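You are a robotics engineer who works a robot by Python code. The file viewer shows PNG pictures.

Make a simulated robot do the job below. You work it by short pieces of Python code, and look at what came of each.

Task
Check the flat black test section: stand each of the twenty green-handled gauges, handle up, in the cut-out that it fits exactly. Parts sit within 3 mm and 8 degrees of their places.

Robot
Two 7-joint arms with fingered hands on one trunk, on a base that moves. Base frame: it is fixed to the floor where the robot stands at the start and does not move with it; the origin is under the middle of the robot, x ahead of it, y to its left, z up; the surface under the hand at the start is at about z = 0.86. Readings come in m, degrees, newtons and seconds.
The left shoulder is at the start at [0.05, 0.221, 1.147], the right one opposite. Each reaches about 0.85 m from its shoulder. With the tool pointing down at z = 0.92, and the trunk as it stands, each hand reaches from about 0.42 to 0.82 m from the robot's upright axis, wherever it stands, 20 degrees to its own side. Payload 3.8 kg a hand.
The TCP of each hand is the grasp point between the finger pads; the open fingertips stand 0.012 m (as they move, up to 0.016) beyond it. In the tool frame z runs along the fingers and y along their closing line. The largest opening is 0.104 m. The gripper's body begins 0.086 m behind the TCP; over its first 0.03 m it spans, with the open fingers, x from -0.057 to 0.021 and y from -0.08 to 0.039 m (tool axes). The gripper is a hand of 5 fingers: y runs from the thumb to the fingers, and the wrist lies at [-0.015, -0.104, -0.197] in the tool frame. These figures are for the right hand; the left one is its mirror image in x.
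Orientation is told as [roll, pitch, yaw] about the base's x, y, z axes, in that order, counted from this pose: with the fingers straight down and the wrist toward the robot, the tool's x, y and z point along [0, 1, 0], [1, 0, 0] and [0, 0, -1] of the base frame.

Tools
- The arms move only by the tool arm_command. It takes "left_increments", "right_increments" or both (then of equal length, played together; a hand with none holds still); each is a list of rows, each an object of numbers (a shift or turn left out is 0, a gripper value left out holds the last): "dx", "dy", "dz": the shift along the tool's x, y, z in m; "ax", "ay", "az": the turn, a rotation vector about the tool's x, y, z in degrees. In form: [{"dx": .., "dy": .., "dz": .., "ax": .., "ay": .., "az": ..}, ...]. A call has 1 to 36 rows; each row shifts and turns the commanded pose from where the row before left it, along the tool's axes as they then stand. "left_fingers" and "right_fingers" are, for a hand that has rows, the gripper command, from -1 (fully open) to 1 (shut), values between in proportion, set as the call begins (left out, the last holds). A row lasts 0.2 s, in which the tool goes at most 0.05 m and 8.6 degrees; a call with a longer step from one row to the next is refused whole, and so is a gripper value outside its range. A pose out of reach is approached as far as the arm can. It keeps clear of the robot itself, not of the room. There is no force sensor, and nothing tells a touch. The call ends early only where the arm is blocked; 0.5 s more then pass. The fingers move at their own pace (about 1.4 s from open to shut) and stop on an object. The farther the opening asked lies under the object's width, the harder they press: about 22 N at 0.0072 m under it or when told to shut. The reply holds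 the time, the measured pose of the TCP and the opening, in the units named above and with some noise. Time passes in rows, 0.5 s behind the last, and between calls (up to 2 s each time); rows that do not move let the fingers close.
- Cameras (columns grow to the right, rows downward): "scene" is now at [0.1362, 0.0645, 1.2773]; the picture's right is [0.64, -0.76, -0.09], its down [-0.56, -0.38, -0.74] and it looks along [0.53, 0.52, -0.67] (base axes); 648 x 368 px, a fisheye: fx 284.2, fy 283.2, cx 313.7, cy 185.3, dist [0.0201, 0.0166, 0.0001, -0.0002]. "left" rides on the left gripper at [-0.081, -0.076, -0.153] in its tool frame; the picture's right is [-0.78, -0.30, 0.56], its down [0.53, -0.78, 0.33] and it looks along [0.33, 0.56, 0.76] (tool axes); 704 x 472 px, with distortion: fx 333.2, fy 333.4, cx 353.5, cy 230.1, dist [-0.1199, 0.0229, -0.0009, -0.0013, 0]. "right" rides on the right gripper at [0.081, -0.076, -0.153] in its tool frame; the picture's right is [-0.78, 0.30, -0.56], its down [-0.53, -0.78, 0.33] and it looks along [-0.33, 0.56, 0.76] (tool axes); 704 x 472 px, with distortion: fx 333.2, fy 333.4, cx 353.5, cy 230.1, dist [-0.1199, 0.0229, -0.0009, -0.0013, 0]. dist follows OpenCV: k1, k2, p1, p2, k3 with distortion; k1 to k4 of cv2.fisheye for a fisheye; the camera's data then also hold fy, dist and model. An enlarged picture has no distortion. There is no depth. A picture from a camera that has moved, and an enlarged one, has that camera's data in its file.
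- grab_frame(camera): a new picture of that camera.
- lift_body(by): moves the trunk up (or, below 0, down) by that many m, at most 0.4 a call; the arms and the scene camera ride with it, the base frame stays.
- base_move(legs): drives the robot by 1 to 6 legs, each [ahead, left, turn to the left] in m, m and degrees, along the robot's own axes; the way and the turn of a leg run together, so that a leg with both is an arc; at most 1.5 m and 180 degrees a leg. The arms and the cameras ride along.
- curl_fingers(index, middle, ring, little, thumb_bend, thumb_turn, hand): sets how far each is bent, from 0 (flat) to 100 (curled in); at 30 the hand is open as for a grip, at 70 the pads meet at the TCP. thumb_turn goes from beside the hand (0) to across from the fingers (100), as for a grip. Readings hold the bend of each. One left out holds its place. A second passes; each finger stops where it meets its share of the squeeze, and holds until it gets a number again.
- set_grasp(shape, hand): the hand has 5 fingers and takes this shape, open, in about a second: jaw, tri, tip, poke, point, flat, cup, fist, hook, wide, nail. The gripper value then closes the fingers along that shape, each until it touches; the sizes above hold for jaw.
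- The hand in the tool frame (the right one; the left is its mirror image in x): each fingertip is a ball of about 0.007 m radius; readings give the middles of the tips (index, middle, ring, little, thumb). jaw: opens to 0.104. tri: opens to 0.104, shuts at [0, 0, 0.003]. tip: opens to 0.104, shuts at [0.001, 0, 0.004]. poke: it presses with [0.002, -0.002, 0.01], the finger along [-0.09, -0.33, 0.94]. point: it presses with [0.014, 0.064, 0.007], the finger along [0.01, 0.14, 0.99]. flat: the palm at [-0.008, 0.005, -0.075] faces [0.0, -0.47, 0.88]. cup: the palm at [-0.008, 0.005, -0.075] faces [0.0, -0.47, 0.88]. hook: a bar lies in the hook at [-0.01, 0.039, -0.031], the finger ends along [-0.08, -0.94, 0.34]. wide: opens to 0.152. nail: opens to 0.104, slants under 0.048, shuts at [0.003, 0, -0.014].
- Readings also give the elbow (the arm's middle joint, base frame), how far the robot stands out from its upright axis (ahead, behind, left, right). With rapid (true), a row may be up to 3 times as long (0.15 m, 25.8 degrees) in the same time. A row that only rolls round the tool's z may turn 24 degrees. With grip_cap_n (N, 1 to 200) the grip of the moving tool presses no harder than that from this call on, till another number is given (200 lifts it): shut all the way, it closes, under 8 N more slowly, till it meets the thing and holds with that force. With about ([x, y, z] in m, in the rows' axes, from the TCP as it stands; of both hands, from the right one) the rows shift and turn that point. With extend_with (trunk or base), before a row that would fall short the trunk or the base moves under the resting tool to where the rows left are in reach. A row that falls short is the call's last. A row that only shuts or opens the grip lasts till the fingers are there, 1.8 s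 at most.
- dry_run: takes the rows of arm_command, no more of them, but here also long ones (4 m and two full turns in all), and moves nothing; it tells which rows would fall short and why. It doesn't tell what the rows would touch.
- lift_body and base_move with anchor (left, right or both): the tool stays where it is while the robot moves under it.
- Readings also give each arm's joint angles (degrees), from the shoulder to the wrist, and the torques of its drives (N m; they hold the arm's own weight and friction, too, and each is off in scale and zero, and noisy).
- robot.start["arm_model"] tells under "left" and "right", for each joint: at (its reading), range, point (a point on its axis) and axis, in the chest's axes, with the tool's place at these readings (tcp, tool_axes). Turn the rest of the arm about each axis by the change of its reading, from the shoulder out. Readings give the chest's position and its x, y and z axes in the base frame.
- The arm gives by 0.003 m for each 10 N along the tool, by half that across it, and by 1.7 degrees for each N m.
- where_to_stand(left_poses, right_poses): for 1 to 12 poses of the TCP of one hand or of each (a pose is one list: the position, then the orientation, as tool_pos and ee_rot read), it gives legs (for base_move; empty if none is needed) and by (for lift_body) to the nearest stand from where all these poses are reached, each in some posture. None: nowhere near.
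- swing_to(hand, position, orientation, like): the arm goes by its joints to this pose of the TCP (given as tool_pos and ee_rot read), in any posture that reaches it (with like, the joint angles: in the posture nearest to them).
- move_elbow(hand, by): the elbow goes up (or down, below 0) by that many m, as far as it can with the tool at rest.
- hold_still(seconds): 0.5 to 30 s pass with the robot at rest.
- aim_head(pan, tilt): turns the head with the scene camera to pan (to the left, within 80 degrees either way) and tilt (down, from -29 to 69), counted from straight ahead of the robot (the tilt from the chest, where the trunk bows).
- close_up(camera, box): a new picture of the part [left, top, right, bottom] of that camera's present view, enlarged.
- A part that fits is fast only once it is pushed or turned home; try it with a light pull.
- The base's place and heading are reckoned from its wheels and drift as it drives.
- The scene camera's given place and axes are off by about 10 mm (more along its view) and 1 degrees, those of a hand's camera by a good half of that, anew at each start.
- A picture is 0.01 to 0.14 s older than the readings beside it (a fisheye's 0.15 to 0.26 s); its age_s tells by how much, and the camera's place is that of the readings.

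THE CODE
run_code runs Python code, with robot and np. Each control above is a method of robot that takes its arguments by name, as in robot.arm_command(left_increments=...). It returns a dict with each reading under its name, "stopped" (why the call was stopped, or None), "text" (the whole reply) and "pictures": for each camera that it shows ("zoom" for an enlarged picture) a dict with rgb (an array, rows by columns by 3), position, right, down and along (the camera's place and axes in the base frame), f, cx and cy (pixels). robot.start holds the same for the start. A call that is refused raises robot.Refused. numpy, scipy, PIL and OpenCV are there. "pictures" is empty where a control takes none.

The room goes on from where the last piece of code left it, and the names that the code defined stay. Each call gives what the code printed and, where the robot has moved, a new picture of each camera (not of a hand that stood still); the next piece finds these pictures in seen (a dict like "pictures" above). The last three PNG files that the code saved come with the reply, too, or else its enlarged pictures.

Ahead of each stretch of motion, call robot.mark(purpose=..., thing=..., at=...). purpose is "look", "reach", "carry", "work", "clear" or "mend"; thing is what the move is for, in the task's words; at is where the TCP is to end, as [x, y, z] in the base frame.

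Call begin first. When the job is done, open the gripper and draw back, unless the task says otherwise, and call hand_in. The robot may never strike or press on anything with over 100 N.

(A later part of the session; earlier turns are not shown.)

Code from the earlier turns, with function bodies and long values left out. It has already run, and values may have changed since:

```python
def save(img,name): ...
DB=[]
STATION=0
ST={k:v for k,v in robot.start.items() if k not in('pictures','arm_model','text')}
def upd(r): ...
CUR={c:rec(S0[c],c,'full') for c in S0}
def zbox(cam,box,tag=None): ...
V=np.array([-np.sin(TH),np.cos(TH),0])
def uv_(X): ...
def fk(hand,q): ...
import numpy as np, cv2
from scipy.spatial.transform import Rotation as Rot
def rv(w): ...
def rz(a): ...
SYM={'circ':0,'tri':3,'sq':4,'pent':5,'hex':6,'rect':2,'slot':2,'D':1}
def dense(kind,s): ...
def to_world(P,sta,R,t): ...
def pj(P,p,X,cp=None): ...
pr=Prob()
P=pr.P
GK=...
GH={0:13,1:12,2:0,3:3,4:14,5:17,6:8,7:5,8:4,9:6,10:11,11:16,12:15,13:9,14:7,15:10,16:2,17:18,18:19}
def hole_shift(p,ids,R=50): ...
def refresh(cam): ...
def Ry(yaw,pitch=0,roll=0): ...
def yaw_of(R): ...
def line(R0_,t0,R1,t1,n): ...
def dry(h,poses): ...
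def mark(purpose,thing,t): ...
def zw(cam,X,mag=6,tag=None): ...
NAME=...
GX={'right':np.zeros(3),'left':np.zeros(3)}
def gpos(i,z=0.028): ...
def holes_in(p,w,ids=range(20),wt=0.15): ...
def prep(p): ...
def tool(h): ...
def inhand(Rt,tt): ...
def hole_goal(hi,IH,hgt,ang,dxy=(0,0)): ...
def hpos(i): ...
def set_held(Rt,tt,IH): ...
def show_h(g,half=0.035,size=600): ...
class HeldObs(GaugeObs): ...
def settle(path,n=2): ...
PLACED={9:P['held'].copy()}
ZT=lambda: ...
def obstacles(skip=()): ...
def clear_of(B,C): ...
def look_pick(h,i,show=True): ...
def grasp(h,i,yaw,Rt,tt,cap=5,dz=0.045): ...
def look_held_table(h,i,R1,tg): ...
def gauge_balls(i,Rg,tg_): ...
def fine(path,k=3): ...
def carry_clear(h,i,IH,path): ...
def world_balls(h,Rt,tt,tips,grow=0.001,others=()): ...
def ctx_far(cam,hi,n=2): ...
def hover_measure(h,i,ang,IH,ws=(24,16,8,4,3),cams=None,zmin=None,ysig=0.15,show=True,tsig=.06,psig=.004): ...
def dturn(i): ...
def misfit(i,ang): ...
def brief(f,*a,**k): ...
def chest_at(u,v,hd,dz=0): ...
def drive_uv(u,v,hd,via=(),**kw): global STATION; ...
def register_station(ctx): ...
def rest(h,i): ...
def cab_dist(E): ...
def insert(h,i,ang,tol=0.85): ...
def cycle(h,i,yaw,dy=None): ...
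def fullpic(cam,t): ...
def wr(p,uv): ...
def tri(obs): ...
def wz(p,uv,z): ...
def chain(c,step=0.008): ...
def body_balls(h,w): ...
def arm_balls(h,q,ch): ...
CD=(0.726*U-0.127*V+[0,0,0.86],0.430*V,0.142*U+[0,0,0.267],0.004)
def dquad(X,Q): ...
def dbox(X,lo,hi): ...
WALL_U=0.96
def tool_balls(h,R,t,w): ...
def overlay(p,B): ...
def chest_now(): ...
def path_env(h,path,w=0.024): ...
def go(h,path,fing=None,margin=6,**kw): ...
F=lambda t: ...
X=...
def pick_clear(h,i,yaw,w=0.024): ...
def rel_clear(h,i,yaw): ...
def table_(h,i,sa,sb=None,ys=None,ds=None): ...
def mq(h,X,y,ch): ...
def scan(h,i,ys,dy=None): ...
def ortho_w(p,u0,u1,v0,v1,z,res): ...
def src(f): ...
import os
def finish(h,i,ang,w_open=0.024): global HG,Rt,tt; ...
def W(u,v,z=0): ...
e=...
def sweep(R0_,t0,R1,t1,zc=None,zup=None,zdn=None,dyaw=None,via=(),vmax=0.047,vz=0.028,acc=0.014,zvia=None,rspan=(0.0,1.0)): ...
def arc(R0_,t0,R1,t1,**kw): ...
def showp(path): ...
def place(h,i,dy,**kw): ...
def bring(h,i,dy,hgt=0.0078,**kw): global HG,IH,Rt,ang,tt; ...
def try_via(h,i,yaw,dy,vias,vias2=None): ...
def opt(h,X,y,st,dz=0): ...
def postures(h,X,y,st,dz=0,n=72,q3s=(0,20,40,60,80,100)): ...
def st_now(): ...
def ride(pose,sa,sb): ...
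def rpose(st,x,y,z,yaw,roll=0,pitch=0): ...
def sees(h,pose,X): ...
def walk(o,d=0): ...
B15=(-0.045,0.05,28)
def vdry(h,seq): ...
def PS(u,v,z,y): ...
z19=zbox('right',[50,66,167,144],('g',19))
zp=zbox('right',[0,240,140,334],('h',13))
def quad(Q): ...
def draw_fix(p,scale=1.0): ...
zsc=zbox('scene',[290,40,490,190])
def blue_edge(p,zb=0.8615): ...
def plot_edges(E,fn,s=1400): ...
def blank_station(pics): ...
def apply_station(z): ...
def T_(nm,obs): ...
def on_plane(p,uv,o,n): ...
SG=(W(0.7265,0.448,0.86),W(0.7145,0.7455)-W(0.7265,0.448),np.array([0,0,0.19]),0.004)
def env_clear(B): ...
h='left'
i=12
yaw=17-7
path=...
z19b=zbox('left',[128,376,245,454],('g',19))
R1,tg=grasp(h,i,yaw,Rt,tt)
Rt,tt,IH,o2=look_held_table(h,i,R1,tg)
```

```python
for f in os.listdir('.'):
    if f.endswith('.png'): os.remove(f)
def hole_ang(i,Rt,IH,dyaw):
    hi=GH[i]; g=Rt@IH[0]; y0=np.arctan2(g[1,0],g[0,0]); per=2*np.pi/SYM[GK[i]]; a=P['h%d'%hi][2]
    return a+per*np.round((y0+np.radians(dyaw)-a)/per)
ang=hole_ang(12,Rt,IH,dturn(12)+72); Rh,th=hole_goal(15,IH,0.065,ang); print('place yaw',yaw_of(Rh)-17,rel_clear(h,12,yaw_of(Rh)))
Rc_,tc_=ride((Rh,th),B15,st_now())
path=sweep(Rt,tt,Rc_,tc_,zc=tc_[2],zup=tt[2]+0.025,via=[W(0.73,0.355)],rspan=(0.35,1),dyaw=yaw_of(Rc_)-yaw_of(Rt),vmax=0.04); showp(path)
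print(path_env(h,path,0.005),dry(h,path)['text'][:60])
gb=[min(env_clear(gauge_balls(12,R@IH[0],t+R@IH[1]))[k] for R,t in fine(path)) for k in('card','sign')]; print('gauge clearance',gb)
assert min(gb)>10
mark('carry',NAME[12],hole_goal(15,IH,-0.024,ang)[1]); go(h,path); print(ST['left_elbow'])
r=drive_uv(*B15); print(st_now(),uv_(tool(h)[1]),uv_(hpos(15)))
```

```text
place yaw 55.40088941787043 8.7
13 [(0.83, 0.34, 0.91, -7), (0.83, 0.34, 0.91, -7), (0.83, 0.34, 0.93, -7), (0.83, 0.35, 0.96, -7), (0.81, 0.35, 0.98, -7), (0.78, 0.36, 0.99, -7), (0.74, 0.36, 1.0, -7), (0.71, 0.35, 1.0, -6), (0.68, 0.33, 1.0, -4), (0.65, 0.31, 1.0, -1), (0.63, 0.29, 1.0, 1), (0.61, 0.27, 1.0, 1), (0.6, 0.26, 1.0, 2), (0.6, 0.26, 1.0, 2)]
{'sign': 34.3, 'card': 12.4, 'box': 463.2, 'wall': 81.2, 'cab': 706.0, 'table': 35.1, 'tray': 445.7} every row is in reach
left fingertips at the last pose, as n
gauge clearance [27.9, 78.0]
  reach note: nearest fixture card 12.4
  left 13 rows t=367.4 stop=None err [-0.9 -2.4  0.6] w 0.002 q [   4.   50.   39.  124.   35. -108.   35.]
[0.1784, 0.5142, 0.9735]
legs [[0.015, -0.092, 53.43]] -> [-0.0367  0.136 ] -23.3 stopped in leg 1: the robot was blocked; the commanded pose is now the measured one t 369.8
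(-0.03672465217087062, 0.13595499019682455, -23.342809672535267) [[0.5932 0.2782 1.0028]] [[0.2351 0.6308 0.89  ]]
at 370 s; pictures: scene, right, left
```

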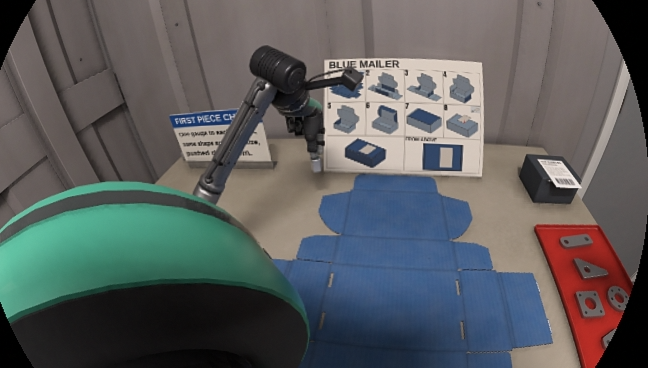

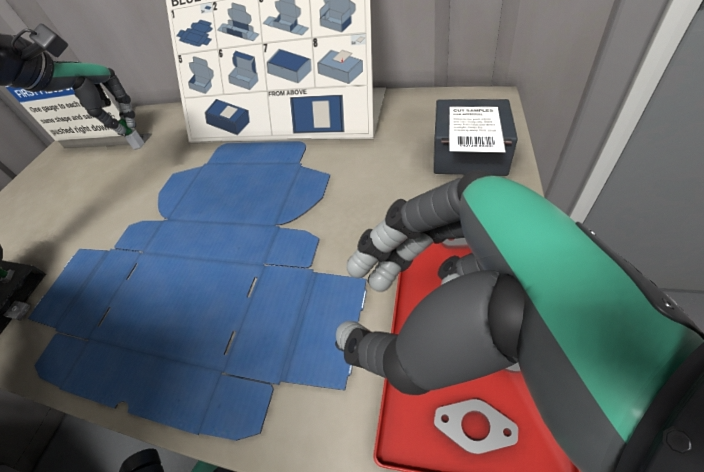

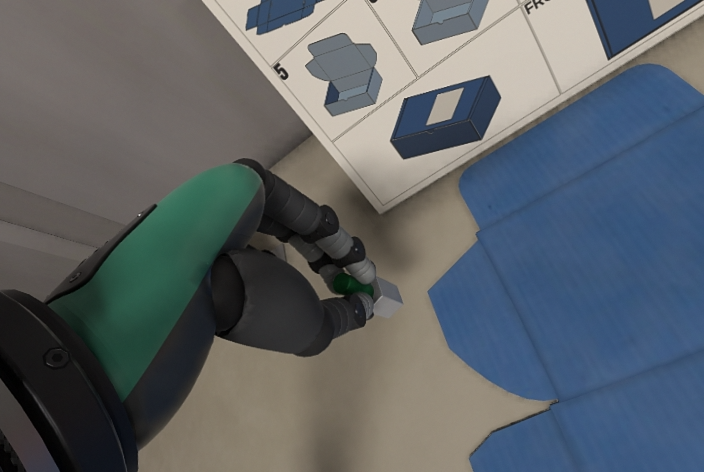

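```python
print(r['text'][:1500])
Eb=to_world(P,STATION,np.eye(3),np.array(ST['left_elbow']))[1]; print('elbow',uv_(Eb),ST['left_joint angles'],ST['left_joint torques'])
for k in(6,12,19,5,11,18): print(k,uv_(hpos(k))[0])
za=zbox('right',[0,180,220,328]); save(za['rgb'],'z1.png')
zb_=zbox('right',[0,240,117,318]); save(zb_['rgb'],'z2.png')
```

```text
t: 369.8
left_tool_pos: [0.4826, 0.4459, 1.0038]
left_ee_rot: [0.6, -0.3, 21.9]
left_width: 0.002
left_shape: tri
left_bend: [69.0, 69.0, 100.0, 100.0, 68.0, 100.0]
left_fingertips: [[-0.0089, 0.0071, 0.0044], [0.0092, 0.0088, 0.0037], [0.0251, -0.0052, -0.0631], [0.0367, -0.0061, -0.0692], [-0.0005, -0.0121, 0.0029]]
left_joint angles: [4.5, 50.2, 39.1, 123.9, 35.2, -108.5, 35.2]
left_joint torques: [9.34, 8.98, 5.21, 1.8, -0.5, 0.55, -0.05]
left_elbow: [0.1635, 0.518, 0.9712]
right_tool_pos: [0.3504, -0.1151, 1.0789]
right_ee_rot: [45.0, 0.0, 12.3]
right_width: 0.0231
right_shape: tri
right_bend: [60.0, 60.0, 95.0, 96.0, 61.0, 100.0]
right_fingertips: [[0.0081, 0.0188, 0.0033], [-0.0079, 0.0195, 0.0043], [-0.0251, -0.0072, -0.0558], [-0.0372, -0.0086, -0.0622], [-0.0006, -0.02, 0.0035]]
right_joint angles: [75.7, 50.3, -51.2, 102.9, -71.0, 65.5, -153.9]
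right_joint torques: [13.11, 1.91, 7.22, 1.06, 0.47, -0.88, 0.01]
right_elbow: [-0.0089, -0.3741, 1.0852]
trunk travel left (down, up): [-0.224, 0.233]
robot x, y, heading: [-0.0736, 0.1152, -23.0]
stands out: [0.561, 0.369, 0.573, 0.513]
chest position: [-0.0625, 0.1136, 1.1506]
chest axes: [[0.9136, -0.3808, -0.1424], [0.3851, 0.9229, 0.003], [0.1303, -0.0576, 0.9898]]
head pan, tilt: [54.0, 32.0]
stopped in leg 1: the robot was blocked; the commanded pose is now the measured one
elbow [[0.3117 0.4452 0.9712]] [4.5, 50.2, 39.1, 123.9, 35.2, -108.5, 35.2] [9.34, 8.98, 5.21, 1.8, -0.5, 0.55, -0.05]
6 [0.3306 0.4494 0.89  ]
12 [0.2848 0.4484 0.89  ]
19 [0.2389 0.4474 0.89  ]
5 [0.3297 0.4953 0.89  ]
11 [0.2838 0.4943 0.89  ]
18 [0.238  0.4933 0.89  ]
at 370 s; pictures: z1.png, z2.png
```

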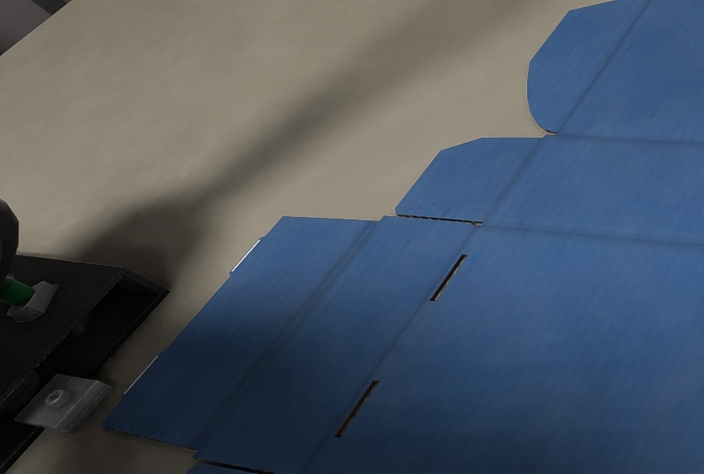

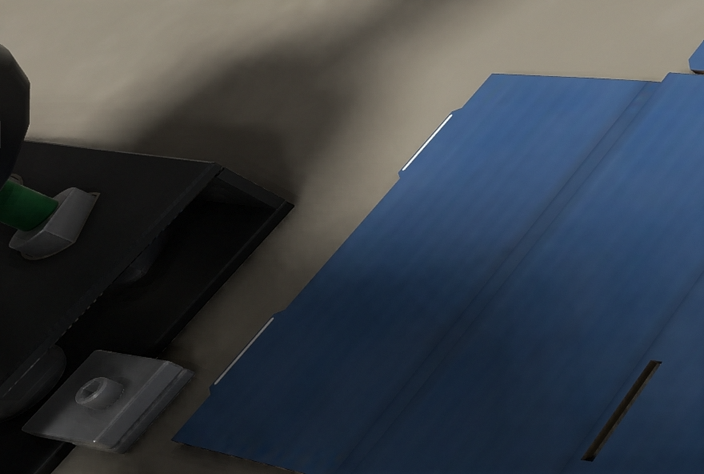

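```python
for f in os.listdir('.'):
    if f.endswith('.png'): os.remove(f)
blank_station([CUR[c] for c in('scene','left','right')])
zc2=zbox('right',[0,240,60,300]); p=prep(zc2); im=np.clip(p['rgb'].astype(float)*2.5,0,255).astype(np.uint8)
def draw_gauge(p,im,i,g):
    o=dense(GK[i],P['gs%d'%i])@rz(g[3])[:2,:2].T+g[:2]; z0=ZT()+g[2]; a=np.linspace(0,2*np.pi,40); c=np.c_[np.cos(a),np.sin(a)]*0.006+g[:2]
    for X,col in((np.c_[o,np.full(len(o),z0+0.0283)],(255,0,0)),(np.c_[c,np.full(40,z0+0.0535)],(255,255,0)),(np.c_[c,np.full(40,z0+0.0283)],(255,255,0)),(np.c_[o,np.full(len(o),0.89)],(0,128,255))):
        for x,y in pj(P,p,X): cv2.circle(im,(int(x),int(y)),1,col,-1)
draw_gauge(p,im,9,PLACED[9]); draw_gauge(p,im,1,PLACED[1])
p0=prep(zp); im0=np.clip(p0['rgb'].astype(float)*1.5,0,255).astype(np.uint8); draw_gauge(p0,im0,9,PLACED[9])
save(im,'z1.png'); save(im0,'z2.png'); print(im.shape)
```

```text
blank fit [ 0.4 -1.2] mm 0.1 deg; n 1029 of 1260 rms 1.38 mm
(474, 704, 3)
at 370 s; pictures: z1.png, z2.png
```

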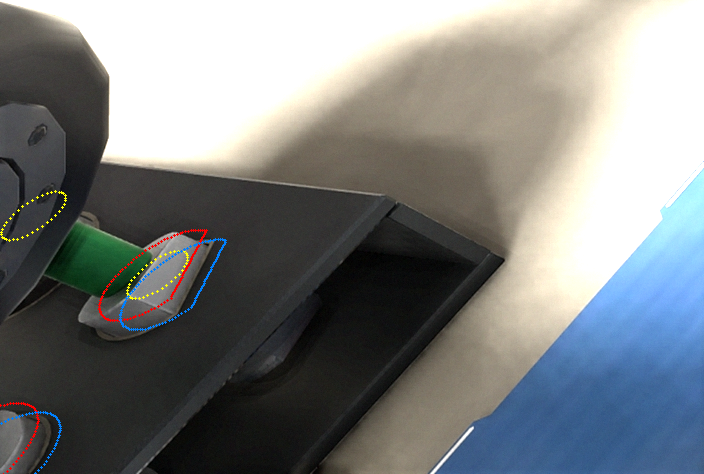

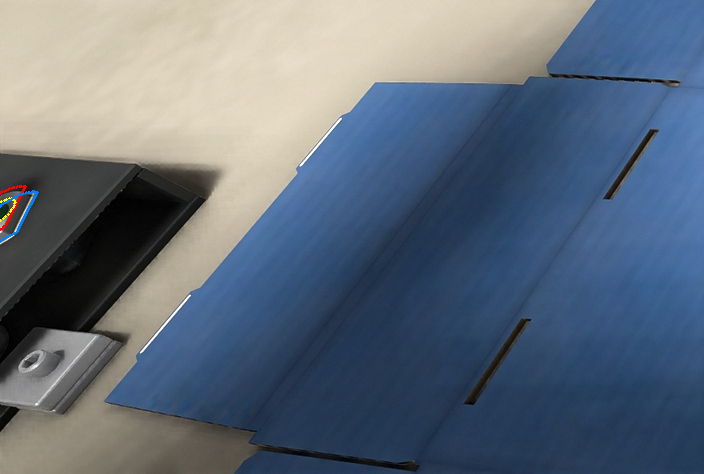

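```python
for f in os.listdir('.'):
    if f.endswith('.png'): os.remove(f)
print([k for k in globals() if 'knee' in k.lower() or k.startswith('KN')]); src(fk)
def fkw(h,q,ch):
    Cp,Cc=ch; o=fk(h,q); return o
o=fk('left',np.array(ST['left_joint angles'])); print([np.shape(a) for a in o[:2]],len(o[2]),o[2][0])
```

```text
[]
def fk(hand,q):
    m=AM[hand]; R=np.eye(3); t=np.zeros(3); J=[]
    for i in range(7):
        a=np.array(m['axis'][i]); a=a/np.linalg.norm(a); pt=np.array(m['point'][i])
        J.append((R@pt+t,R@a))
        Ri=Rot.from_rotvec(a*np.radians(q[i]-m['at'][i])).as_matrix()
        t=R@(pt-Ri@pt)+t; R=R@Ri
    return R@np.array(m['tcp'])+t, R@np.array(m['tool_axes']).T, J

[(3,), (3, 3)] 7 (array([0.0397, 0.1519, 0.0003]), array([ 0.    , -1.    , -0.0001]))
at 370 s; pictures: none, as the robot has not moved
```

```python
def sim(h,q0,path,ch=None,Wt=None,sub=4):
    """least-joint-change following of a path; returns joints and elbow (uv z) per row"""
    Cp,Cc=ch or chest_now(); q=np.array(q0,float); out=[]; Wt=np.ones(7) if Wt is None else np.array(Wt,float)
    p0,R0,_=fk(h,q); Ra,ta=path[0]; dp=p0-Cc.T@(ta-Cp); dR=(Cc.T@Ra).T@R0
    F=fine(path,sub)
    for n,(R,t) in enumerate(F):
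        for it in range(4):
            p,Rq,J=fk(h,q); e=np.r_[Cc.T@(t-Cp)+dp-p,Rot.from_matrix(Cc.T@R@dR@Rq.T).as_rotvec()]
            Jm=np.array([np.r_[np.cross(a,p-o),a] for o,a in J]).T*Wt
            q+=np.degrees(Wt*(Jm.T@np.linalg.solve(Jm@Jm.T+1e-6*np.eye(6),e)))
        if n%sub==0: J=fk(h,q)[2]; out.append((q.copy(),Cc@J[3][0]+Cp,Cc@J[3][1]))
    return out
# replay the pull-back (it was made at the stand before)
chA=chest_at(-0.032,0.1416,-25.45)
o=sim('left',[45,60,4,50,43,-66,-2],path,chA)
for q,E_,ax in o: print(q.round(),uv_(E_)[0].round(3))
Rt,tt=tool('left'); q0=ST['left_joint angles']
print('now',uv_(sim('left',q0,[(Rt,tt),(Rt,tt)])[0][1]),uv_(sim('left',q0,[(Rt,tt),(Rt,tt)])[0][2]))
for d in[(0,0,0.1),(0,-0.05,0.1),(0.03,-0.08,0.08),(0,-0.1,0.05)]:
    o=sim('left',q0,line(Rt,tt,Rt,tt+W(*d),4)); print(d,[tuple(map(float,((uv_(E_)[0]-uv_(o[0][1])[0])*1000).round())) for q,E_,ax in o[1:]],o[-1][0].round())
```

```text
[ 45.  60.   4.  50.  43. -66.  -2.] [0.409 0.383 1.048]
[ 46.  60.   4.  50.  43. -67.  -2.] [0.41  0.383 1.05 ]
[ 48.  61.   3.  51.  43. -69.  -2.] [0.412 0.383 1.057]
[ 47.  63.   4.  54.  43. -72.  -0.] [0.41  0.392 1.062]
[ 38.  66.  11.  63.  46. -76.   3.] [0.398 0.413 1.06 ]
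[ 25.  66.  23.  73.  47. -80.   6.] [0.381 0.433 1.051]
[ 15.  63.  36.  83.  45. -86.   7.] [0.365 0.442 1.03 ]
[  9.  58.  43.  94.  43. -92.  11.] [0.348 0.444 1.007]
[  6.  54.  45. 104.  40. -97.  16.] [0.335 0.443 0.99 ]
[   5.   52.   44.  112.   38. -101.   23.] [0.328 0.441 0.979]
[   4.   50.   42.  118.   36. -104.   28.] [0.325 0.439 0.974]
[   4.   50.   41.  122.   35. -106.   32.] [0.324 0.437 0.972]
[   5.   50.   39.  124.   35. -108.   34.] [0.324 0.436 0.971]
[   5.   50.   39.  124.   35. -108.   35.] [0.324 0.435 0.971]
now [[0.3089 0.4444 0.9729]] [[ 0.1302 -0.7599 -0.6369]]
(0, 0, 0.1) [(8.0, 0.0, 8.0), (27.0, 1.0, 32.0), (43.0, 3.0, 59.0), (48.0, 5.0, 72.0)] [  20.   65.   34.  117.   47. -117.   39.]
(0, -0.05, 0.1) [(11.0, -1.0, 11.0), (37.0, -3.0, 41.0), (58.0, -4.0, 78.0), (65.0, -4.0, 95.0)] [  31.   69.   17.  117.   49. -116.   48.]
(0.03, -0.08, 0.08) [(14.0, -2.0, 12.0), (43.0, -7.0, 45.0), (68.0, -16.0, 82.0), (78.0, -25.0, 92.0)] [  41.   66.    3.  111.   44. -112.   49.]
(0, -0.1, 0.05) [(11.0, -2.0, 8.0), (36.0, -9.0, 32.0), (61.0, -21.0, 58.0), (71.0, -31.0, 65.0)] [  34.   62.    6.  119.   41. -114.   53.]
at 370 s; pictures: none, as the robot has not moved
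```

```python
def elbow_map(h,q0):
    Rt,tt=tool(h); M=[]; Q=[]
    for k in range(6):
        d=np.zeros(6); d[k]=1; t1=tt+W(*d[:3])*0.004; R1=rv(W(*d[3:])*0.02)@Rt
        o=sim(h,q0,[(Rt,tt),(R1,t1)]); M.append((uv_(o[1][1])-uv_(o[0][1]))[0]/(0.004 if k<3 else 0.02)); Q.append((o[1][0]-o[0][0])/(0.004 if k<3 else 0.02))
    return np.array(M).T,np.array(Q).T
M,Q=elbow_map('left',q0); print(M.round(2)); print((Q[5]/57.3).round(2))
for want in[(0,-0.01,0.03),(0.01,-0.015,0.03)]:
    S=np.diag([1,1,1,3,3,3.]); x=S@np.linalg.pinv(M@S)@np.array(want); print(want,(x[:3]*1000).round(),np.degrees(x[3:]).round(1),'dq',(Q@x).round(1))
for d,dy_ in[((0,-0.06,0.04),-25),((0,-0.03,0.05),-20),((0.0,-0.08,0.03),0),((0.0,-0.05,0.06),20)]:
    o=sim('left',q0,line(Rt,tt,rz(np.radians(dy_))@Rt,tt+W(*d),4)); print(d,dy_,[tuple(map(float,((uv_(E_)[0]-uv_(o[0][1])[0])*1000).round())) for q,E_,ax in o[1:]],o[-1][0].round())
```

```text
[[ 0.46 -0.43  0.58  0.07  0.15  0.04]
 [-0.02  0.13  0.01  0.07 -0.01 -0.01]
 [ 0.42 -0.26  0.55  0.14  0.13  0.03]]
[ 2.07  0.3  -2.12 -0.23 -0.67 -0.38]
(0, -0.01, 0.03) [ 252. 4780. 1496.] [-450.   634.5  -61.9] dq [ 130.5  -90.6 1067.4 -692.2  856.7 -369.7 -893. ]
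(0.01, -0.015, 0.03) [ 230. 4246. 1337.] [-404.2  566.7  -54.7] dq [ 119.8  -79.9  948.7 -619.   765.5 -329.8 -793.1]
(0, -0.06, 0.04) -25 [(5.0, -1.0, 4.0), (16.0, -3.0, 14.0), (28.0, -5.0, 26.0), (33.0, -6.0, 31.0)] [  15.   57.   32.  119.   52. -104.   22.]
(0, -0.03, 0.05) -20 [(4.0, -0.0, 4.0), (14.0, -1.0, 13.0), (25.0, -2.0, 25.0), (29.0, -2.0, 30.0)] [  13.   57.   38.  120.   51. -107.   22.]
(0.0, -0.08, 0.03) 0 [(8.0, -2.0, 6.0), (26.0, -7.0, 22.0), (45.0, -14.0, 39.0), (53.0, -19.0, 46.0)] [  24.   60.   15.  121.   39. -112.   50.]
(0.0, -0.05, 0.06) 20 [(10.0, -1.0, 9.0), (36.0, -6.0, 34.0), (60.0, -16.0, 62.0), (69.0, -23.0, 72.0)] [  33.   64.    9.  118.   36. -124.   64.]
at 370 s; pictures: none, as the robot has not moved
```

```python
mark('mend','left elbow clear of the seated gauges',tool('left')[1]+[0,0,0.04])
r=upd(robot.lift_body(by=0.04)); print(r['stopped'],r['t'],r['left_joint angles'],r['chest position'],r['left_tool_pos'],r['trunk travel left (down, up)'])
for c in('scene','left','right'): refresh(c)
Eb=to_world(P,STATION,np.eye(3),np.array(ST['left_elbow']))[1]; print('elbow',uv_(Eb))
zc2=zbox('right',[0,250,80,330]); p=prep(zc2); im=np.clip(p['rgb'].astype(float)*2.0,0,255).astype(np.uint8); draw_gauge(p,im,9,PLACED[9]); draw_gauge(p,im,1,PLACED[1]); save(im,'z1.png')
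```

```text
None 370.9 [13.2, 42.0, 34.2, 121.9, 24.6, -112.4, 26.8] [-0.0696, 0.1212, 1.1909] [0.4848, 0.4476, 1.0413] [-0.264, 0.193]
elbow [[0.3148 0.4078 0.9896]]
at 371 s; pictures: scene, right, left, z1.png
```

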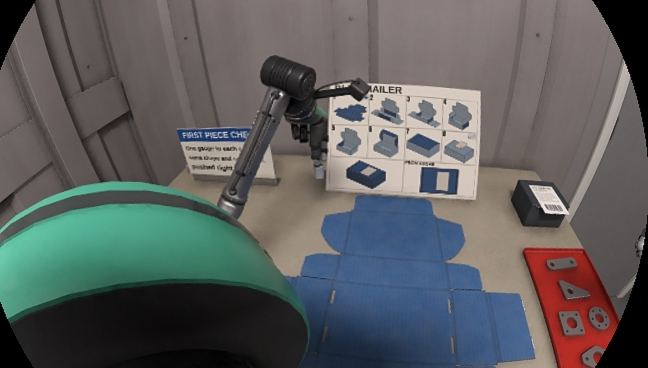

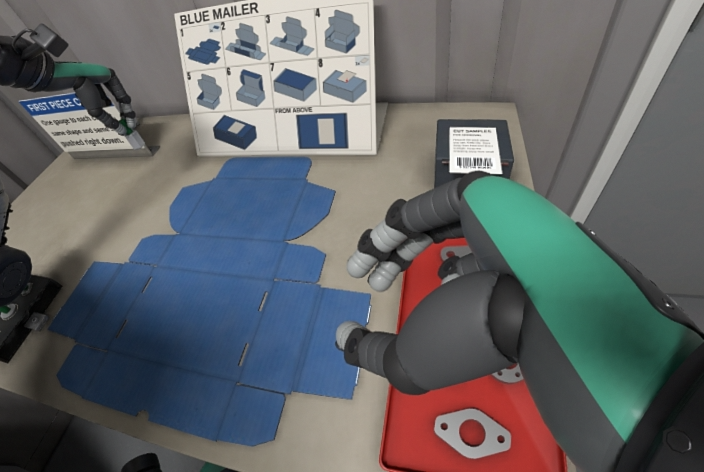

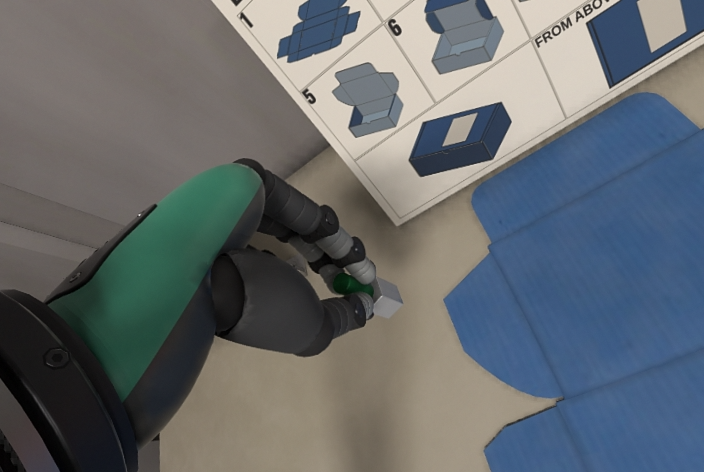

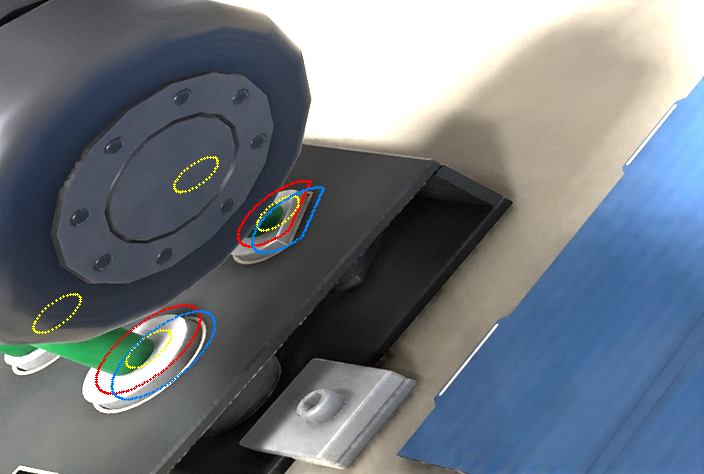

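```python
for f in os.listdir('.'):
    if f.endswith('.png'): os.remove(f)
ze=zbox('right',[0,215,110,325]); p=prep(ze); im=np.clip(p['rgb'].astype(float)*2.0,0,255).astype(np.uint8)
q0=ST['left_joint angles']; Rt,tt=tool('left'); _,E_,ax=sim('left',q0,[(Rt,tt),(Rt,tt)])[0]; print(uv_(E_),uv_(ax))
b1=np.cross(ax,[0,0,1.]); b1/=np.linalg.norm(b1); b2=np.cross(ax,b1); a=np.linspace(0,2*np.pi,60)
for l,r_,col in((0.05,0.03,(255,0,0)),(0.04,0.05,(255,255,0)),(0,0.055,(0,255,255))):
    for x,y in pj(P,p,E_+ax*l+r_*(np.outer(np.cos(a),b1)+np.outer(np.sin(a),b2))): cv2.circle(im,(int(x),int(y)),1,col,-1)
draw_gauge(p,im,9,PLACED[9]); draw_gauge(p,im,1,PLACED[1]); save(im,'z1.png')
# the housing as the head camera saw it before
p=prep(zsc); im=p['rgb'].copy(); chA=to_world(P,4,np.array(p['st']['chest axes']).T,np.array(p['st']['chest position']))[::-1]
J=fk('left',np.array(p['st']['left_joint angles']))[2]; E2=chA[1]@J[3][0]+chA[0]; ax2=chA[1]@J[3][1]; b1=np.cross(ax2,[0,0,1.]); b1/=np.linalg.norm(b1); b2=np.cross(ax2,b1)
for l,r_,col in((0.05,0.03,(255,0,0)),(0.04,0.05,(255,255,0)),(0,0.055,(0,255,255)),(-0.04,0.05,(255,255,0)),(-0.05,0.03,(255,0,0))):
    for x,y in pj(P,p,E2+ax2*l+r_*(np.outer(np.cos(a),b1)+np.outer(np.sin(a),b2))): cv2.circle(im,(int(x),int(y)),1,col,-1)
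save(im,'z2.png')
```

```text
[[0.3156 0.406  0.9861]] [[ 0.0818 -0.8761 -0.4751]]
at 371 s; pictures: z1.png, z2.png
```

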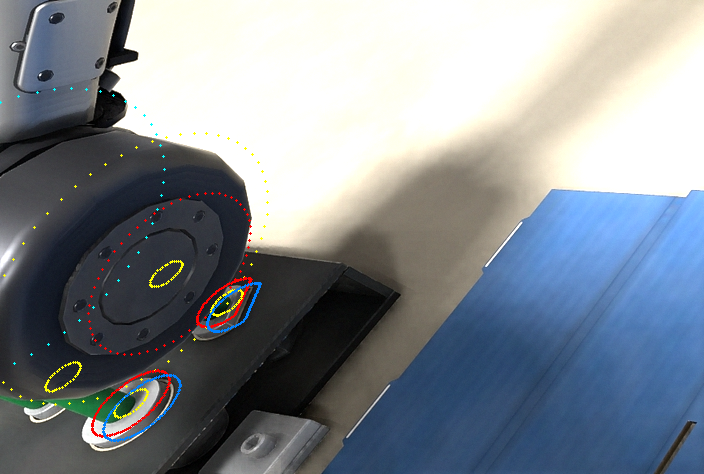

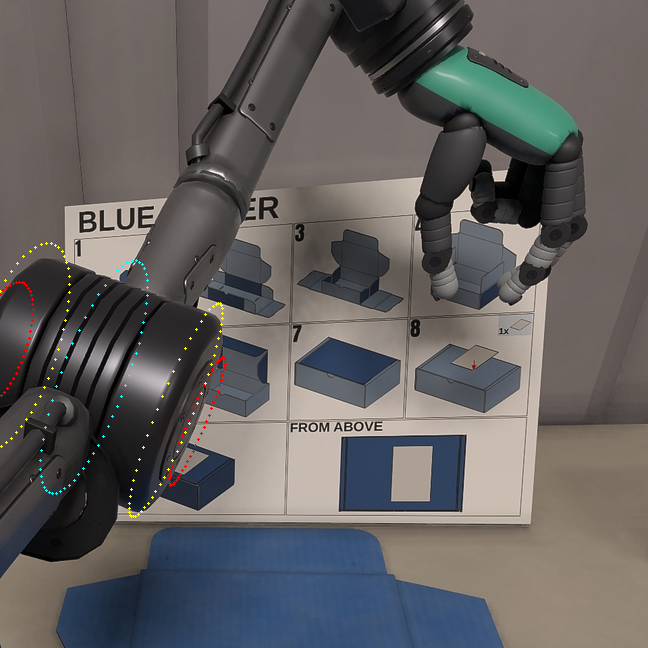

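```python
for f in os.listdir('.'):
    if f.endswith('.png'): os.remove(f)
def arm_B(h,q,ch):
    Cp,Cc=ch; J=fk(h,q)[2]; Wp=[Cc@j[0]+Cp for j in J]
    return np.vstack([chain([(Wp[1],.065),(Wp[2],.055),(Wp[3],.05)],.015),np.r_[Wp[3],.078][None],chain([(Wp[3],.05),(Wp[4],.04),(Wp[5],.034)],.012)])
def arm_clear(B,skip=()):
    e=env_clear(B); e['gauges']=round(clear_of(B,obstacles(skip))[0]*1000,1); e['plate']=round(float((dbox(B[:,:3],(.2,.39,.86),(.37,.76,.89))-B[:,3]).min()*1000),1); return e
def worst(es):
    m={}
    for e in es:
        for k,v in e.items(): m[k]=min(m.get(k,1e9),v)
    return {k:v for k,v in sorted(m.items(),key=lambda a:a[1])[:4]}
def drive_clear(st,skip=(),n=24,qs=None,S=None,ch=None,poses=None):
    S=S or st_now(); ch=ch or chest_now(); out={}
    for h_ in('left','right'):
        q=np.array((qs or {}).get(h_,ST[h_+'_joint angles'])); es=[]; pose=(poses or {}).get(h_) or tool(h_)
        for f in np.linspace(0,1,n):
            s=tuple(np.array(S)*(1-f)+np.array(st)*f); Cc,Cp=ride((ch[1],ch[0]),S,s); R,t=ride(pose,S,s)
            es.append(arm_clear(np.vstack([arm_B(h_,q,(Cp,Cc)),tool_balls(h_,R,t,0.024)]),skip))
        out[h_]=worst(es)
    return out
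def path_arm(h,path,skip=(),q0=None,ch=None):
    ch=ch or chest_now(); o=sim(h,ST[h+'_joint angles'] if q0 is None else q0,path,ch)
    return worst([arm_clear(arm_B(h,q,ch),skip) for q,_,_ in o]),o
print('as it stands',drive_clear(B15,(12,)))
r=upd(robot.move_elbow(hand='left',by=0.07)); print(r['stopped'],r['t'],r['left_joint angles'],uv_(to_world(P,STATION,np.eye(3),np.array(ST['left_elbow']))[1]),r['left_width'])
for c in('scene','left','right'): refresh(c)
print(drive_clear(B15,(12,)))
Rt,tt=ride(tool('left'),st_now(),B15); ch=chest_now(); Cc,Cp=ride((ch[1],ch[0]),st_now(),B15)
R1,t1=hole_goal(15,IH,-0.024,ang); w_,o=path_arm('left',line(Rt,tt,R1,t1,8),(12,),ch=(Cp,Cc)); print(w_,o[-1][0].round(),uv_(o[-1][1]))
zc2=zbox('right',[0,250,80,345]); p=prep(zc2); im=np.clip(p['rgb'].astype(float)*1.5,0,255).astype(np.uint8); save(im,'z1.png')
```

```text
as it stands {'left': {'gauges': np.float64(-10.9), 'plate': 18.1, 'table': 48.1, 'cab': 118.5}, 'right': {'tray': 137.1, 'table': 157.1, 'box': 283.9, 'card': 294.4}}
None 371.9 [-7.9, 59.8, 41.0, 122.0, 43.2, -101.3, 44.0] [[0.3039 0.4869 1.0584]] 0.0042
{'left': {'gauges': np.float64(58.7), 'cab': 79.1, 'plate': 88.4, 'table': 118.4}, 'right': {'tray': 138.7, 'table': 158.7, 'box': 284.2, 'card': 292.7}}
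{'cab': 81.4, 'gauges': np.float64(167.6), 'plate': 182.2, 'table': 198.6} [-20.  45.  37. 123.  30. -85.  43.] [[-0.1409  0.4811  1.0041]]
at 372 s; pictures: scene, z1.png
```

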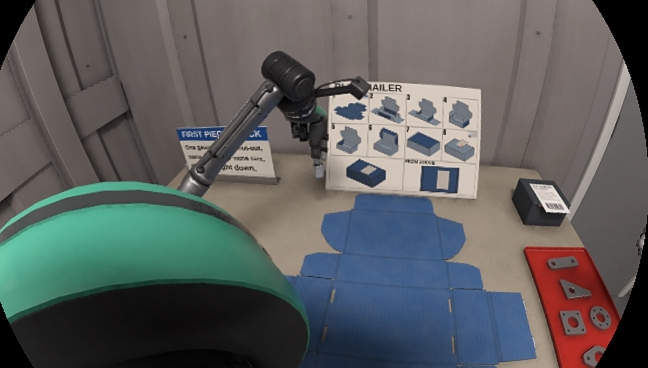

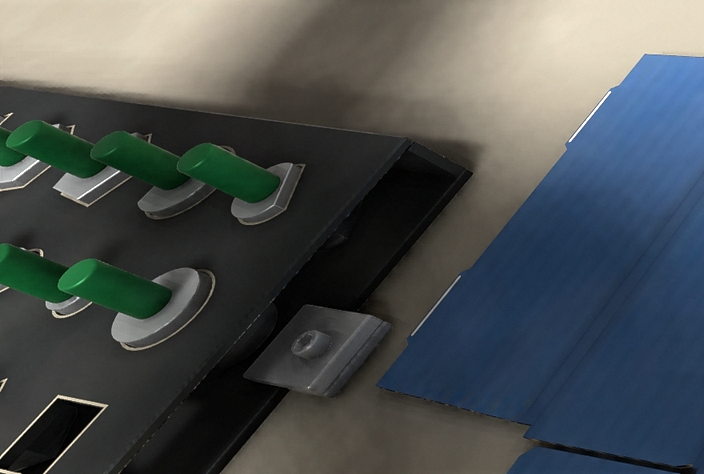

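```python
os.remove('z1.png')
mark('carry',NAME[12],hole_goal(15,IH,-0.024,ang)[1])
r=drive_uv(*B15); print(st_now(),uv_(tool('left')[1]),uv_(hpos(15)),r['trunk travel left (down, up)'])
```

```text
legs [[0.0243, -0.0973, 51.35]] -> [-0.0475  0.0381] 27.5 None t 374.8
(-0.047492935196990174, 0.038127797139866255, 27.47074405959336) [[0.2533 0.6174 1.0401]] [[0.2351 0.6308 0.89  ]] [-0.264, 0.193]
at 375 s; pictures: scene, right, left
```

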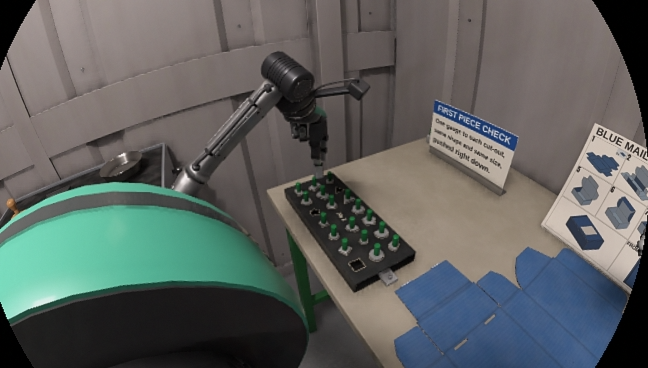

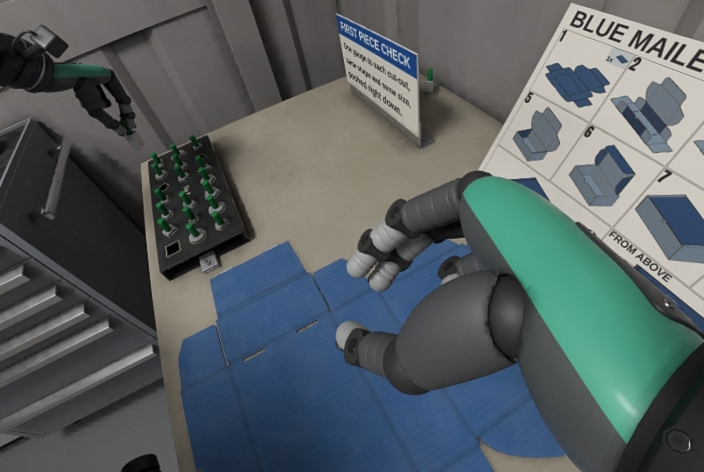

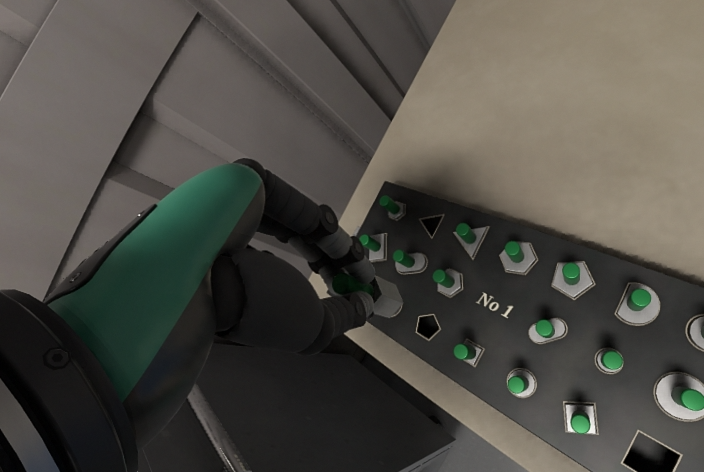

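```python
for c in('scene','left','right'): prep(CUR[c])
z=blank_station([CUR[c] for c in('scene','right')]); apply_station(z); s='sta%d'%STATION; pr.prior[s][1][:]=[.005,.005,.008]
ctx=[p for p in [zw('scene',hpos(k),6,('h',k)) for k in(19,15,1)]+[zw('left',hpos(k),2.5,('h',k)) for k in(15,1,19,11)]+[zw('right',hpos(k),6,('h',k)) for k in(19,15)] if p is not None]
register_station(ctx)
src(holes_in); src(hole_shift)
def show_reg(N,ps,size=500):
    ims=[]
    for p in ps:
        im=p['rgb'].copy()
        for k in range(20):
            o=dense(GK[[i for i in GH if GH[i]==k][0]] if k!=1 else 'tri',P['hs%d'%k])@rz(P['h%d'%k][2])[:2,:2].T+P['h%d'%k][:2]
            for x,y in pj(P,p,np.c_[o,np.full(len(o),0.89)])[::2]:
                if 0<=x<im.shape[1] and 0<=y<im.shape[0]: cv2.circle(im,(int(round(x)),int(round(y))),1,(255,0,0),-1)
        ims.append(cv2.resize(im,(int(im.shape[1]*size/im.shape[0]),size)))
    return np.hstack(ims)
save(show_reg(None,[ctx[1],ctx[3],ctx[-1]]),'z1.png')
```

```text
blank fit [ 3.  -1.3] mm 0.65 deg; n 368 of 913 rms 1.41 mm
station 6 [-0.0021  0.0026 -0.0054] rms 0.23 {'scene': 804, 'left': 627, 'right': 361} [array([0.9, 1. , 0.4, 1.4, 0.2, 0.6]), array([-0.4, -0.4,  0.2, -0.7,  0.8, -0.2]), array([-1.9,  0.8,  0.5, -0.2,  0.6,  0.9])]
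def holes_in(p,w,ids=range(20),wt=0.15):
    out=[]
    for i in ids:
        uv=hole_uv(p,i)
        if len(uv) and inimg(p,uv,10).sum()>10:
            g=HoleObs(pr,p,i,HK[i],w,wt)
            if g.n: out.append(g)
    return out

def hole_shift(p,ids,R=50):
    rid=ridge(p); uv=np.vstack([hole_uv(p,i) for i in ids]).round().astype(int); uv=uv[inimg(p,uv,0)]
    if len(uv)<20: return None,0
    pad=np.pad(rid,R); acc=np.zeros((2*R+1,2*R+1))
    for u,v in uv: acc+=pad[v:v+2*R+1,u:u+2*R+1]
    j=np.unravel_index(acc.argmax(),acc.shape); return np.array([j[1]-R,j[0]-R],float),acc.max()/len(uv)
at 375 s; pictures: z1.png
```

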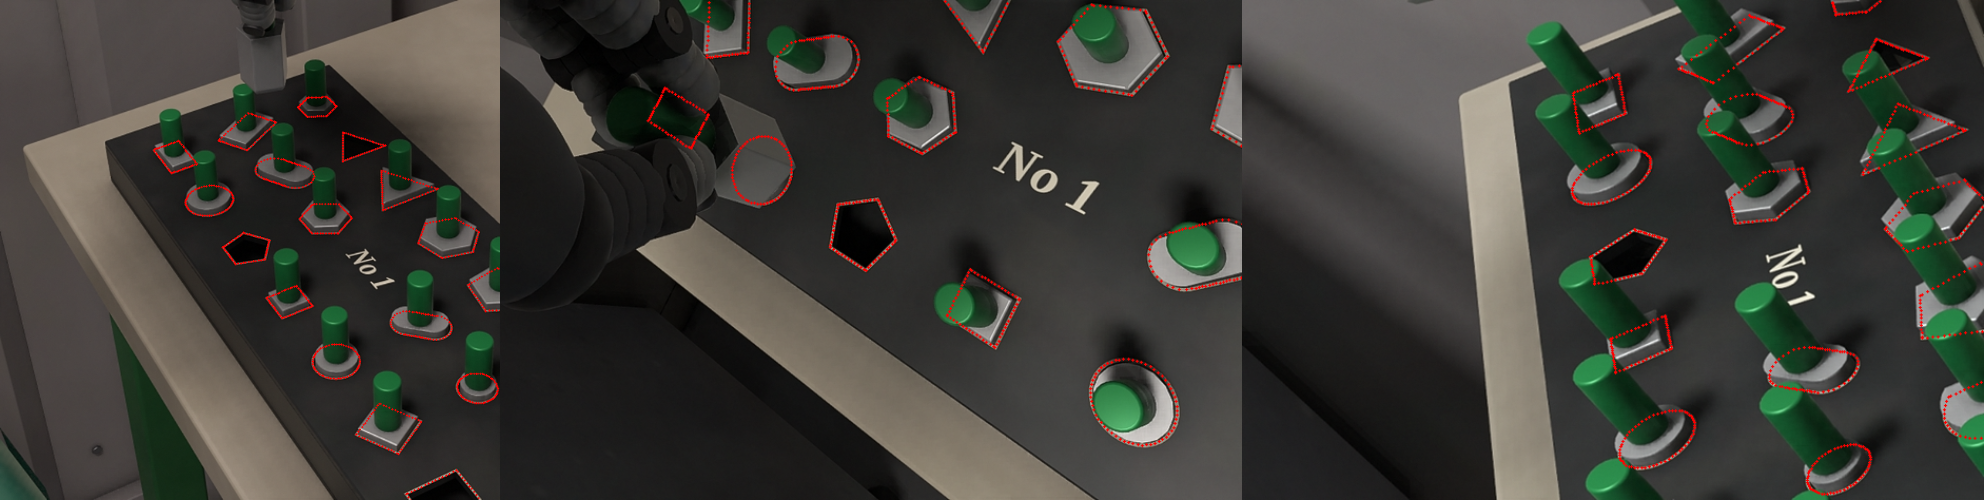

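```python
os.remove('z1.png')
def remeasure_held(h,i,IH,cams):
    Rt,tt=tool(h); set_held(Rt,tt,IH); pr.prior['held'][1][:]=[.003,.003,.003,.1,.05,.05]; X=P['held'].copy(); c=np.r_[X[:2],ZT()+X[2]+0.02]
    ps=[p for p in (zw(cm,c,4.5 if cm==h else 6,('held',i)) for cm in cams) if p is not None]; Bw=world_balls(h,Rt,tt,ST[h+'_fingertips'])
    for w in(24,12,6,4,3):
        O=[HeldObs(pr,p,i,GK[i],'held',w if p['cam']==h else max(3,w//3),Bw,onplate=False) for p in ps]; pr.solve(O,['held'],it=3)
    I2=inhand(Rt,tt); print('  in-hand change',((I2[1]-IH[1])*1000).round(1),np.degrees(Rot.from_matrix(I2[0]@IH[0].T).as_rotvec()).round(1),'rms %.2f'%pr.rms,[(g.n,g.nvis) for g in O]); return Rt,tt,I2,O
h='left'; i=12
Rt,tt,IH2,O=remeasure_held(h,i,IH,('left','scene','right')); save(np.hstack([show_h(g,0.036,500) for g in O]),'z1.png')
R1,t1=hole_goal(15,IH2,0.0075,ang); path=settle(sweep(Rt,tt,R1,t1,zc=tt[2],zdn=t1[2]+0.04),2); showp(path)
print(carry_clear(h,i,IH2,path),path_arm(h,path,(12,))[0],dry(h,path)['text'][:50])
```

```text
in-hand change [-0.2  0.5 -0.1] [ 1.2 -0.3 -2.9] rms 0.77 [(87, 101), (105, 143), (102, 132)]
9 [(0.25, 0.62, 1.04, 55), (0.24, 0.62, 1.04, 55), (0.24, 0.63, 1.03, 53), (0.23, 0.63, 1.0, 53), (0.23, 0.63, 0.98, 52), (0.23, 0.63, 0.96, 52), (0.23, 0.63, 0.95, 52), (0.23, 0.63, 0.94, 52), (0.23, 0.63, 0.94, 52), (0.23, 0.63, 0.94, 52)]
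(np.float64(0.021885536205553214), 13) {'cab': 90.3, 'gauges': np.float64(193.7), 'plate': 205.0, 'table': 218.1} every row is in reach
left fingertips at the last
at 375 s; pictures: scene, z1.png
```

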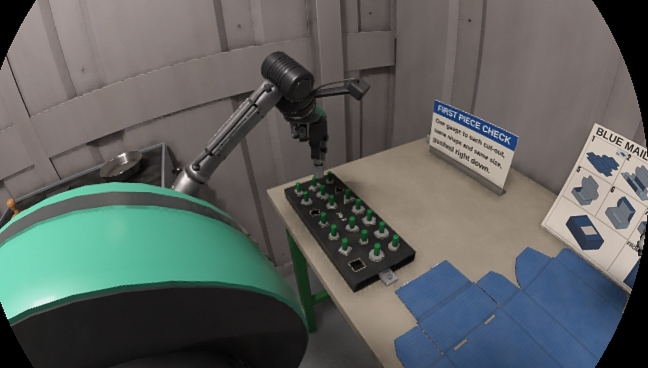

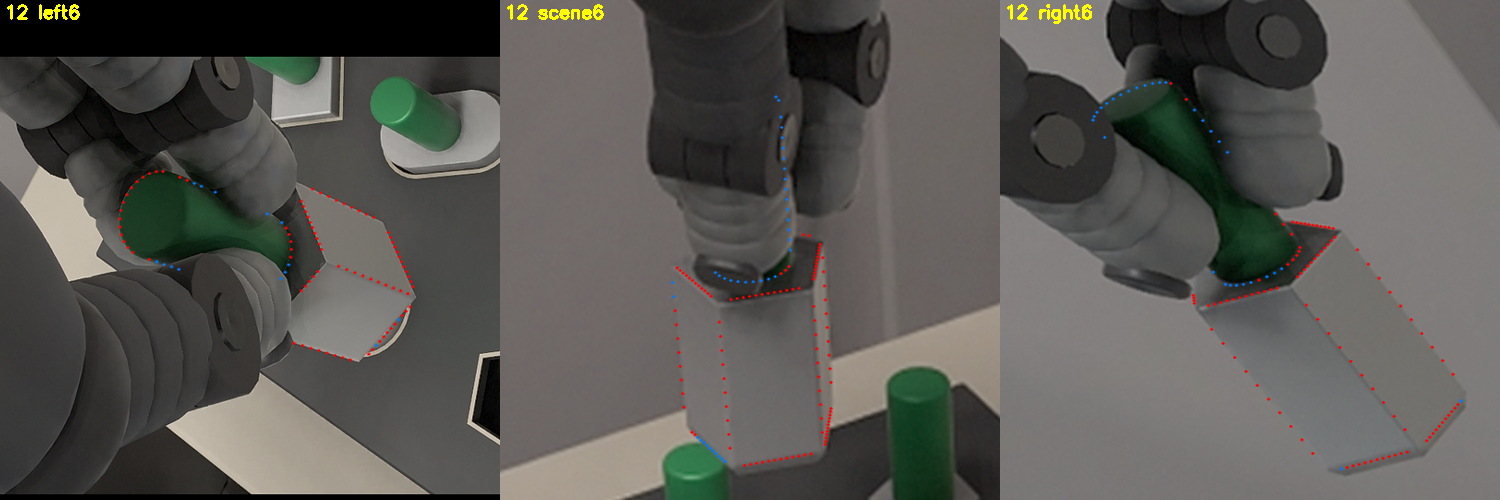

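```python
os.remove('z1.png')
IH=IH2; go(h,path); Rt,tt,IH,HG=hover_measure(h,i,ang,IH); print('  misfit %.2f'%misfit(i,ang))
assert HG[0].n>0.55*HG[0].nvis and pr.rms<1.25
brief(rest,'left',12)
```

```text
left 9 rows t=377.5 stop=None err [-1.5  0.3  0.5] w 0.0013 q [-18.  45.  40. 123.  33. -87.  36.]
  reg 0.25 [364, 626, 396] pred [-0.78 -0.5   8.39 -0.02 -0.2  -0.05]
  MEAS [-1.73 -0.53  8.01 -4.9  -0.68  0.75] sd [0.04 0.07 0.1 ] [0.3 0.1 0.1] rms 1.00 [(92, 107), (94, 131), (99, 114)]
  misfit 2.36
  MEAS [-1.92  0.44  4.12  2.51  0.39  2.86]   0.70
  MEAS [ 0.19  0.62  3.19 -0.01 -0.06  0.32]   0.60
  MEAS [ 0.07 -0.11 -1.6  -3.    0.02  0.46]   0.57
  release opening 0.024 clearance (np.float64(0.00801981543196131), 4)
  SEAT 12 [ -0.09  -0.33 -24.06   1.48  -0.17   0.2 ] [(64, 89), (28, 39), (80, 86)] t 385.0
  q [-18.8, 41.7, 37.3, 122.2, 27.4, -83.4, 42.2]
at 385 s; pictures: scene, left, sum.png
```

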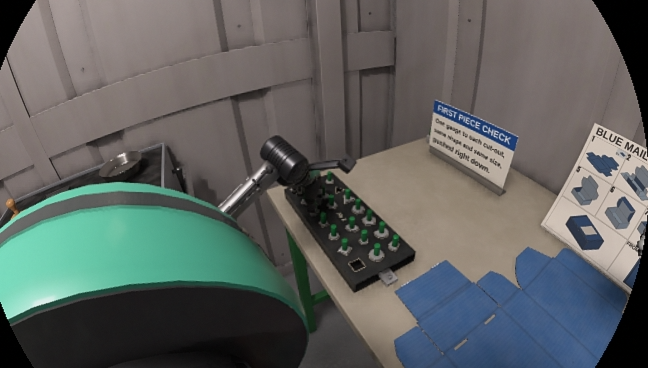

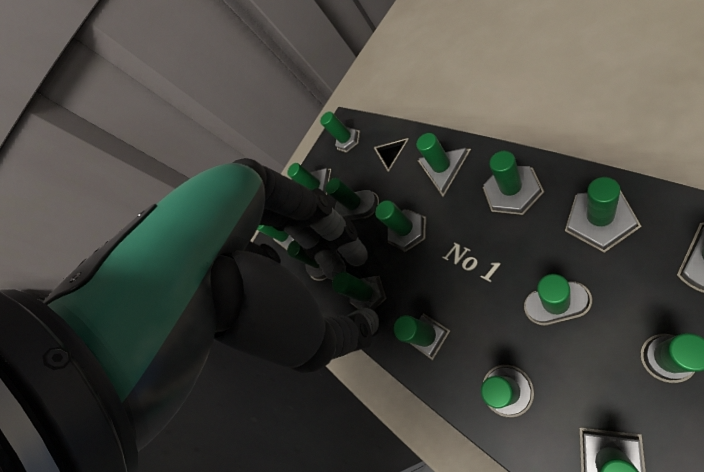

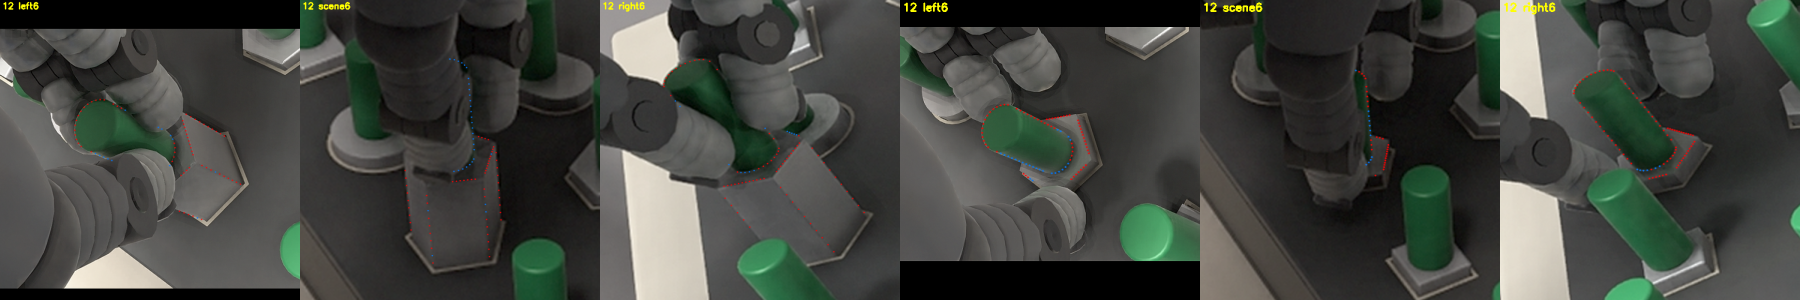

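```python
for f in os.listdir('.'):
    if f.endswith('.png'): os.remove(f)
GK[19]='tri'; GH[19]=1
X19=W(0.866,0.613); pr.add('g19',[X19[0],X19[1],0,0],pr.prior['g16'][1].copy()); pr.add('gs19',[0.007]); print(pr.prior['g16'],pr.prior['g18'])
pr.prior['g19'][1][:2]=0.01
refresh('right'); ctx=ctx_far('right',19); 
z19d=zw('right',gpos(19),6,('g',19)); print([p['view'] if 'view' in p else None for p in (z19,z19b,z19d)])
for p in(z19,z19b,z19d): prep(p)
X,e=tri([(z19,(347,225)),(z19d,tuple(np.argwhere((z19d['rgb'][...,1].astype(int)-z19d['rgb'][...,0]>25))[:60].mean(0)[::-1]+[0,3]))]); print(uv_(X),e)
zw_=zbox('right',[330,0,560,155]); save(zw_['rgb'],'z2.png')
a=[p for p in DB if p['cam']=='scene' and p['st']['t']==3.5 and p['rgb'].shape[:2]==(368,648)][0]
print('door foot',[uv_(wz(a,np.array(q)/1.6,0))[0] for q in((697,241),(735,229),(745,229))])
save(z19d['rgb'],'z1.png')
```

```text
Traceback (most recent call last):
  File "code143", line 4, in <module>
    X19=W(0.866,0.613); pr.add('g19',[X19[0],X19[1],0,0],pr.prior['g16'][1].copy()); pr.add('gs19',[0.007]); print(pr.prior['g16'],pr.prior['g18'])
                        ~~~~~~^^^^^^^^^^^^^^^^^^^^^^^^^^^^^^^^^^^^^^^^^^^^^^^^^^^^^
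ValueError: operands could not be broadcast together with shapes (4,) (6,)
at 385 s; pictures: none, as the robot has not moved
```

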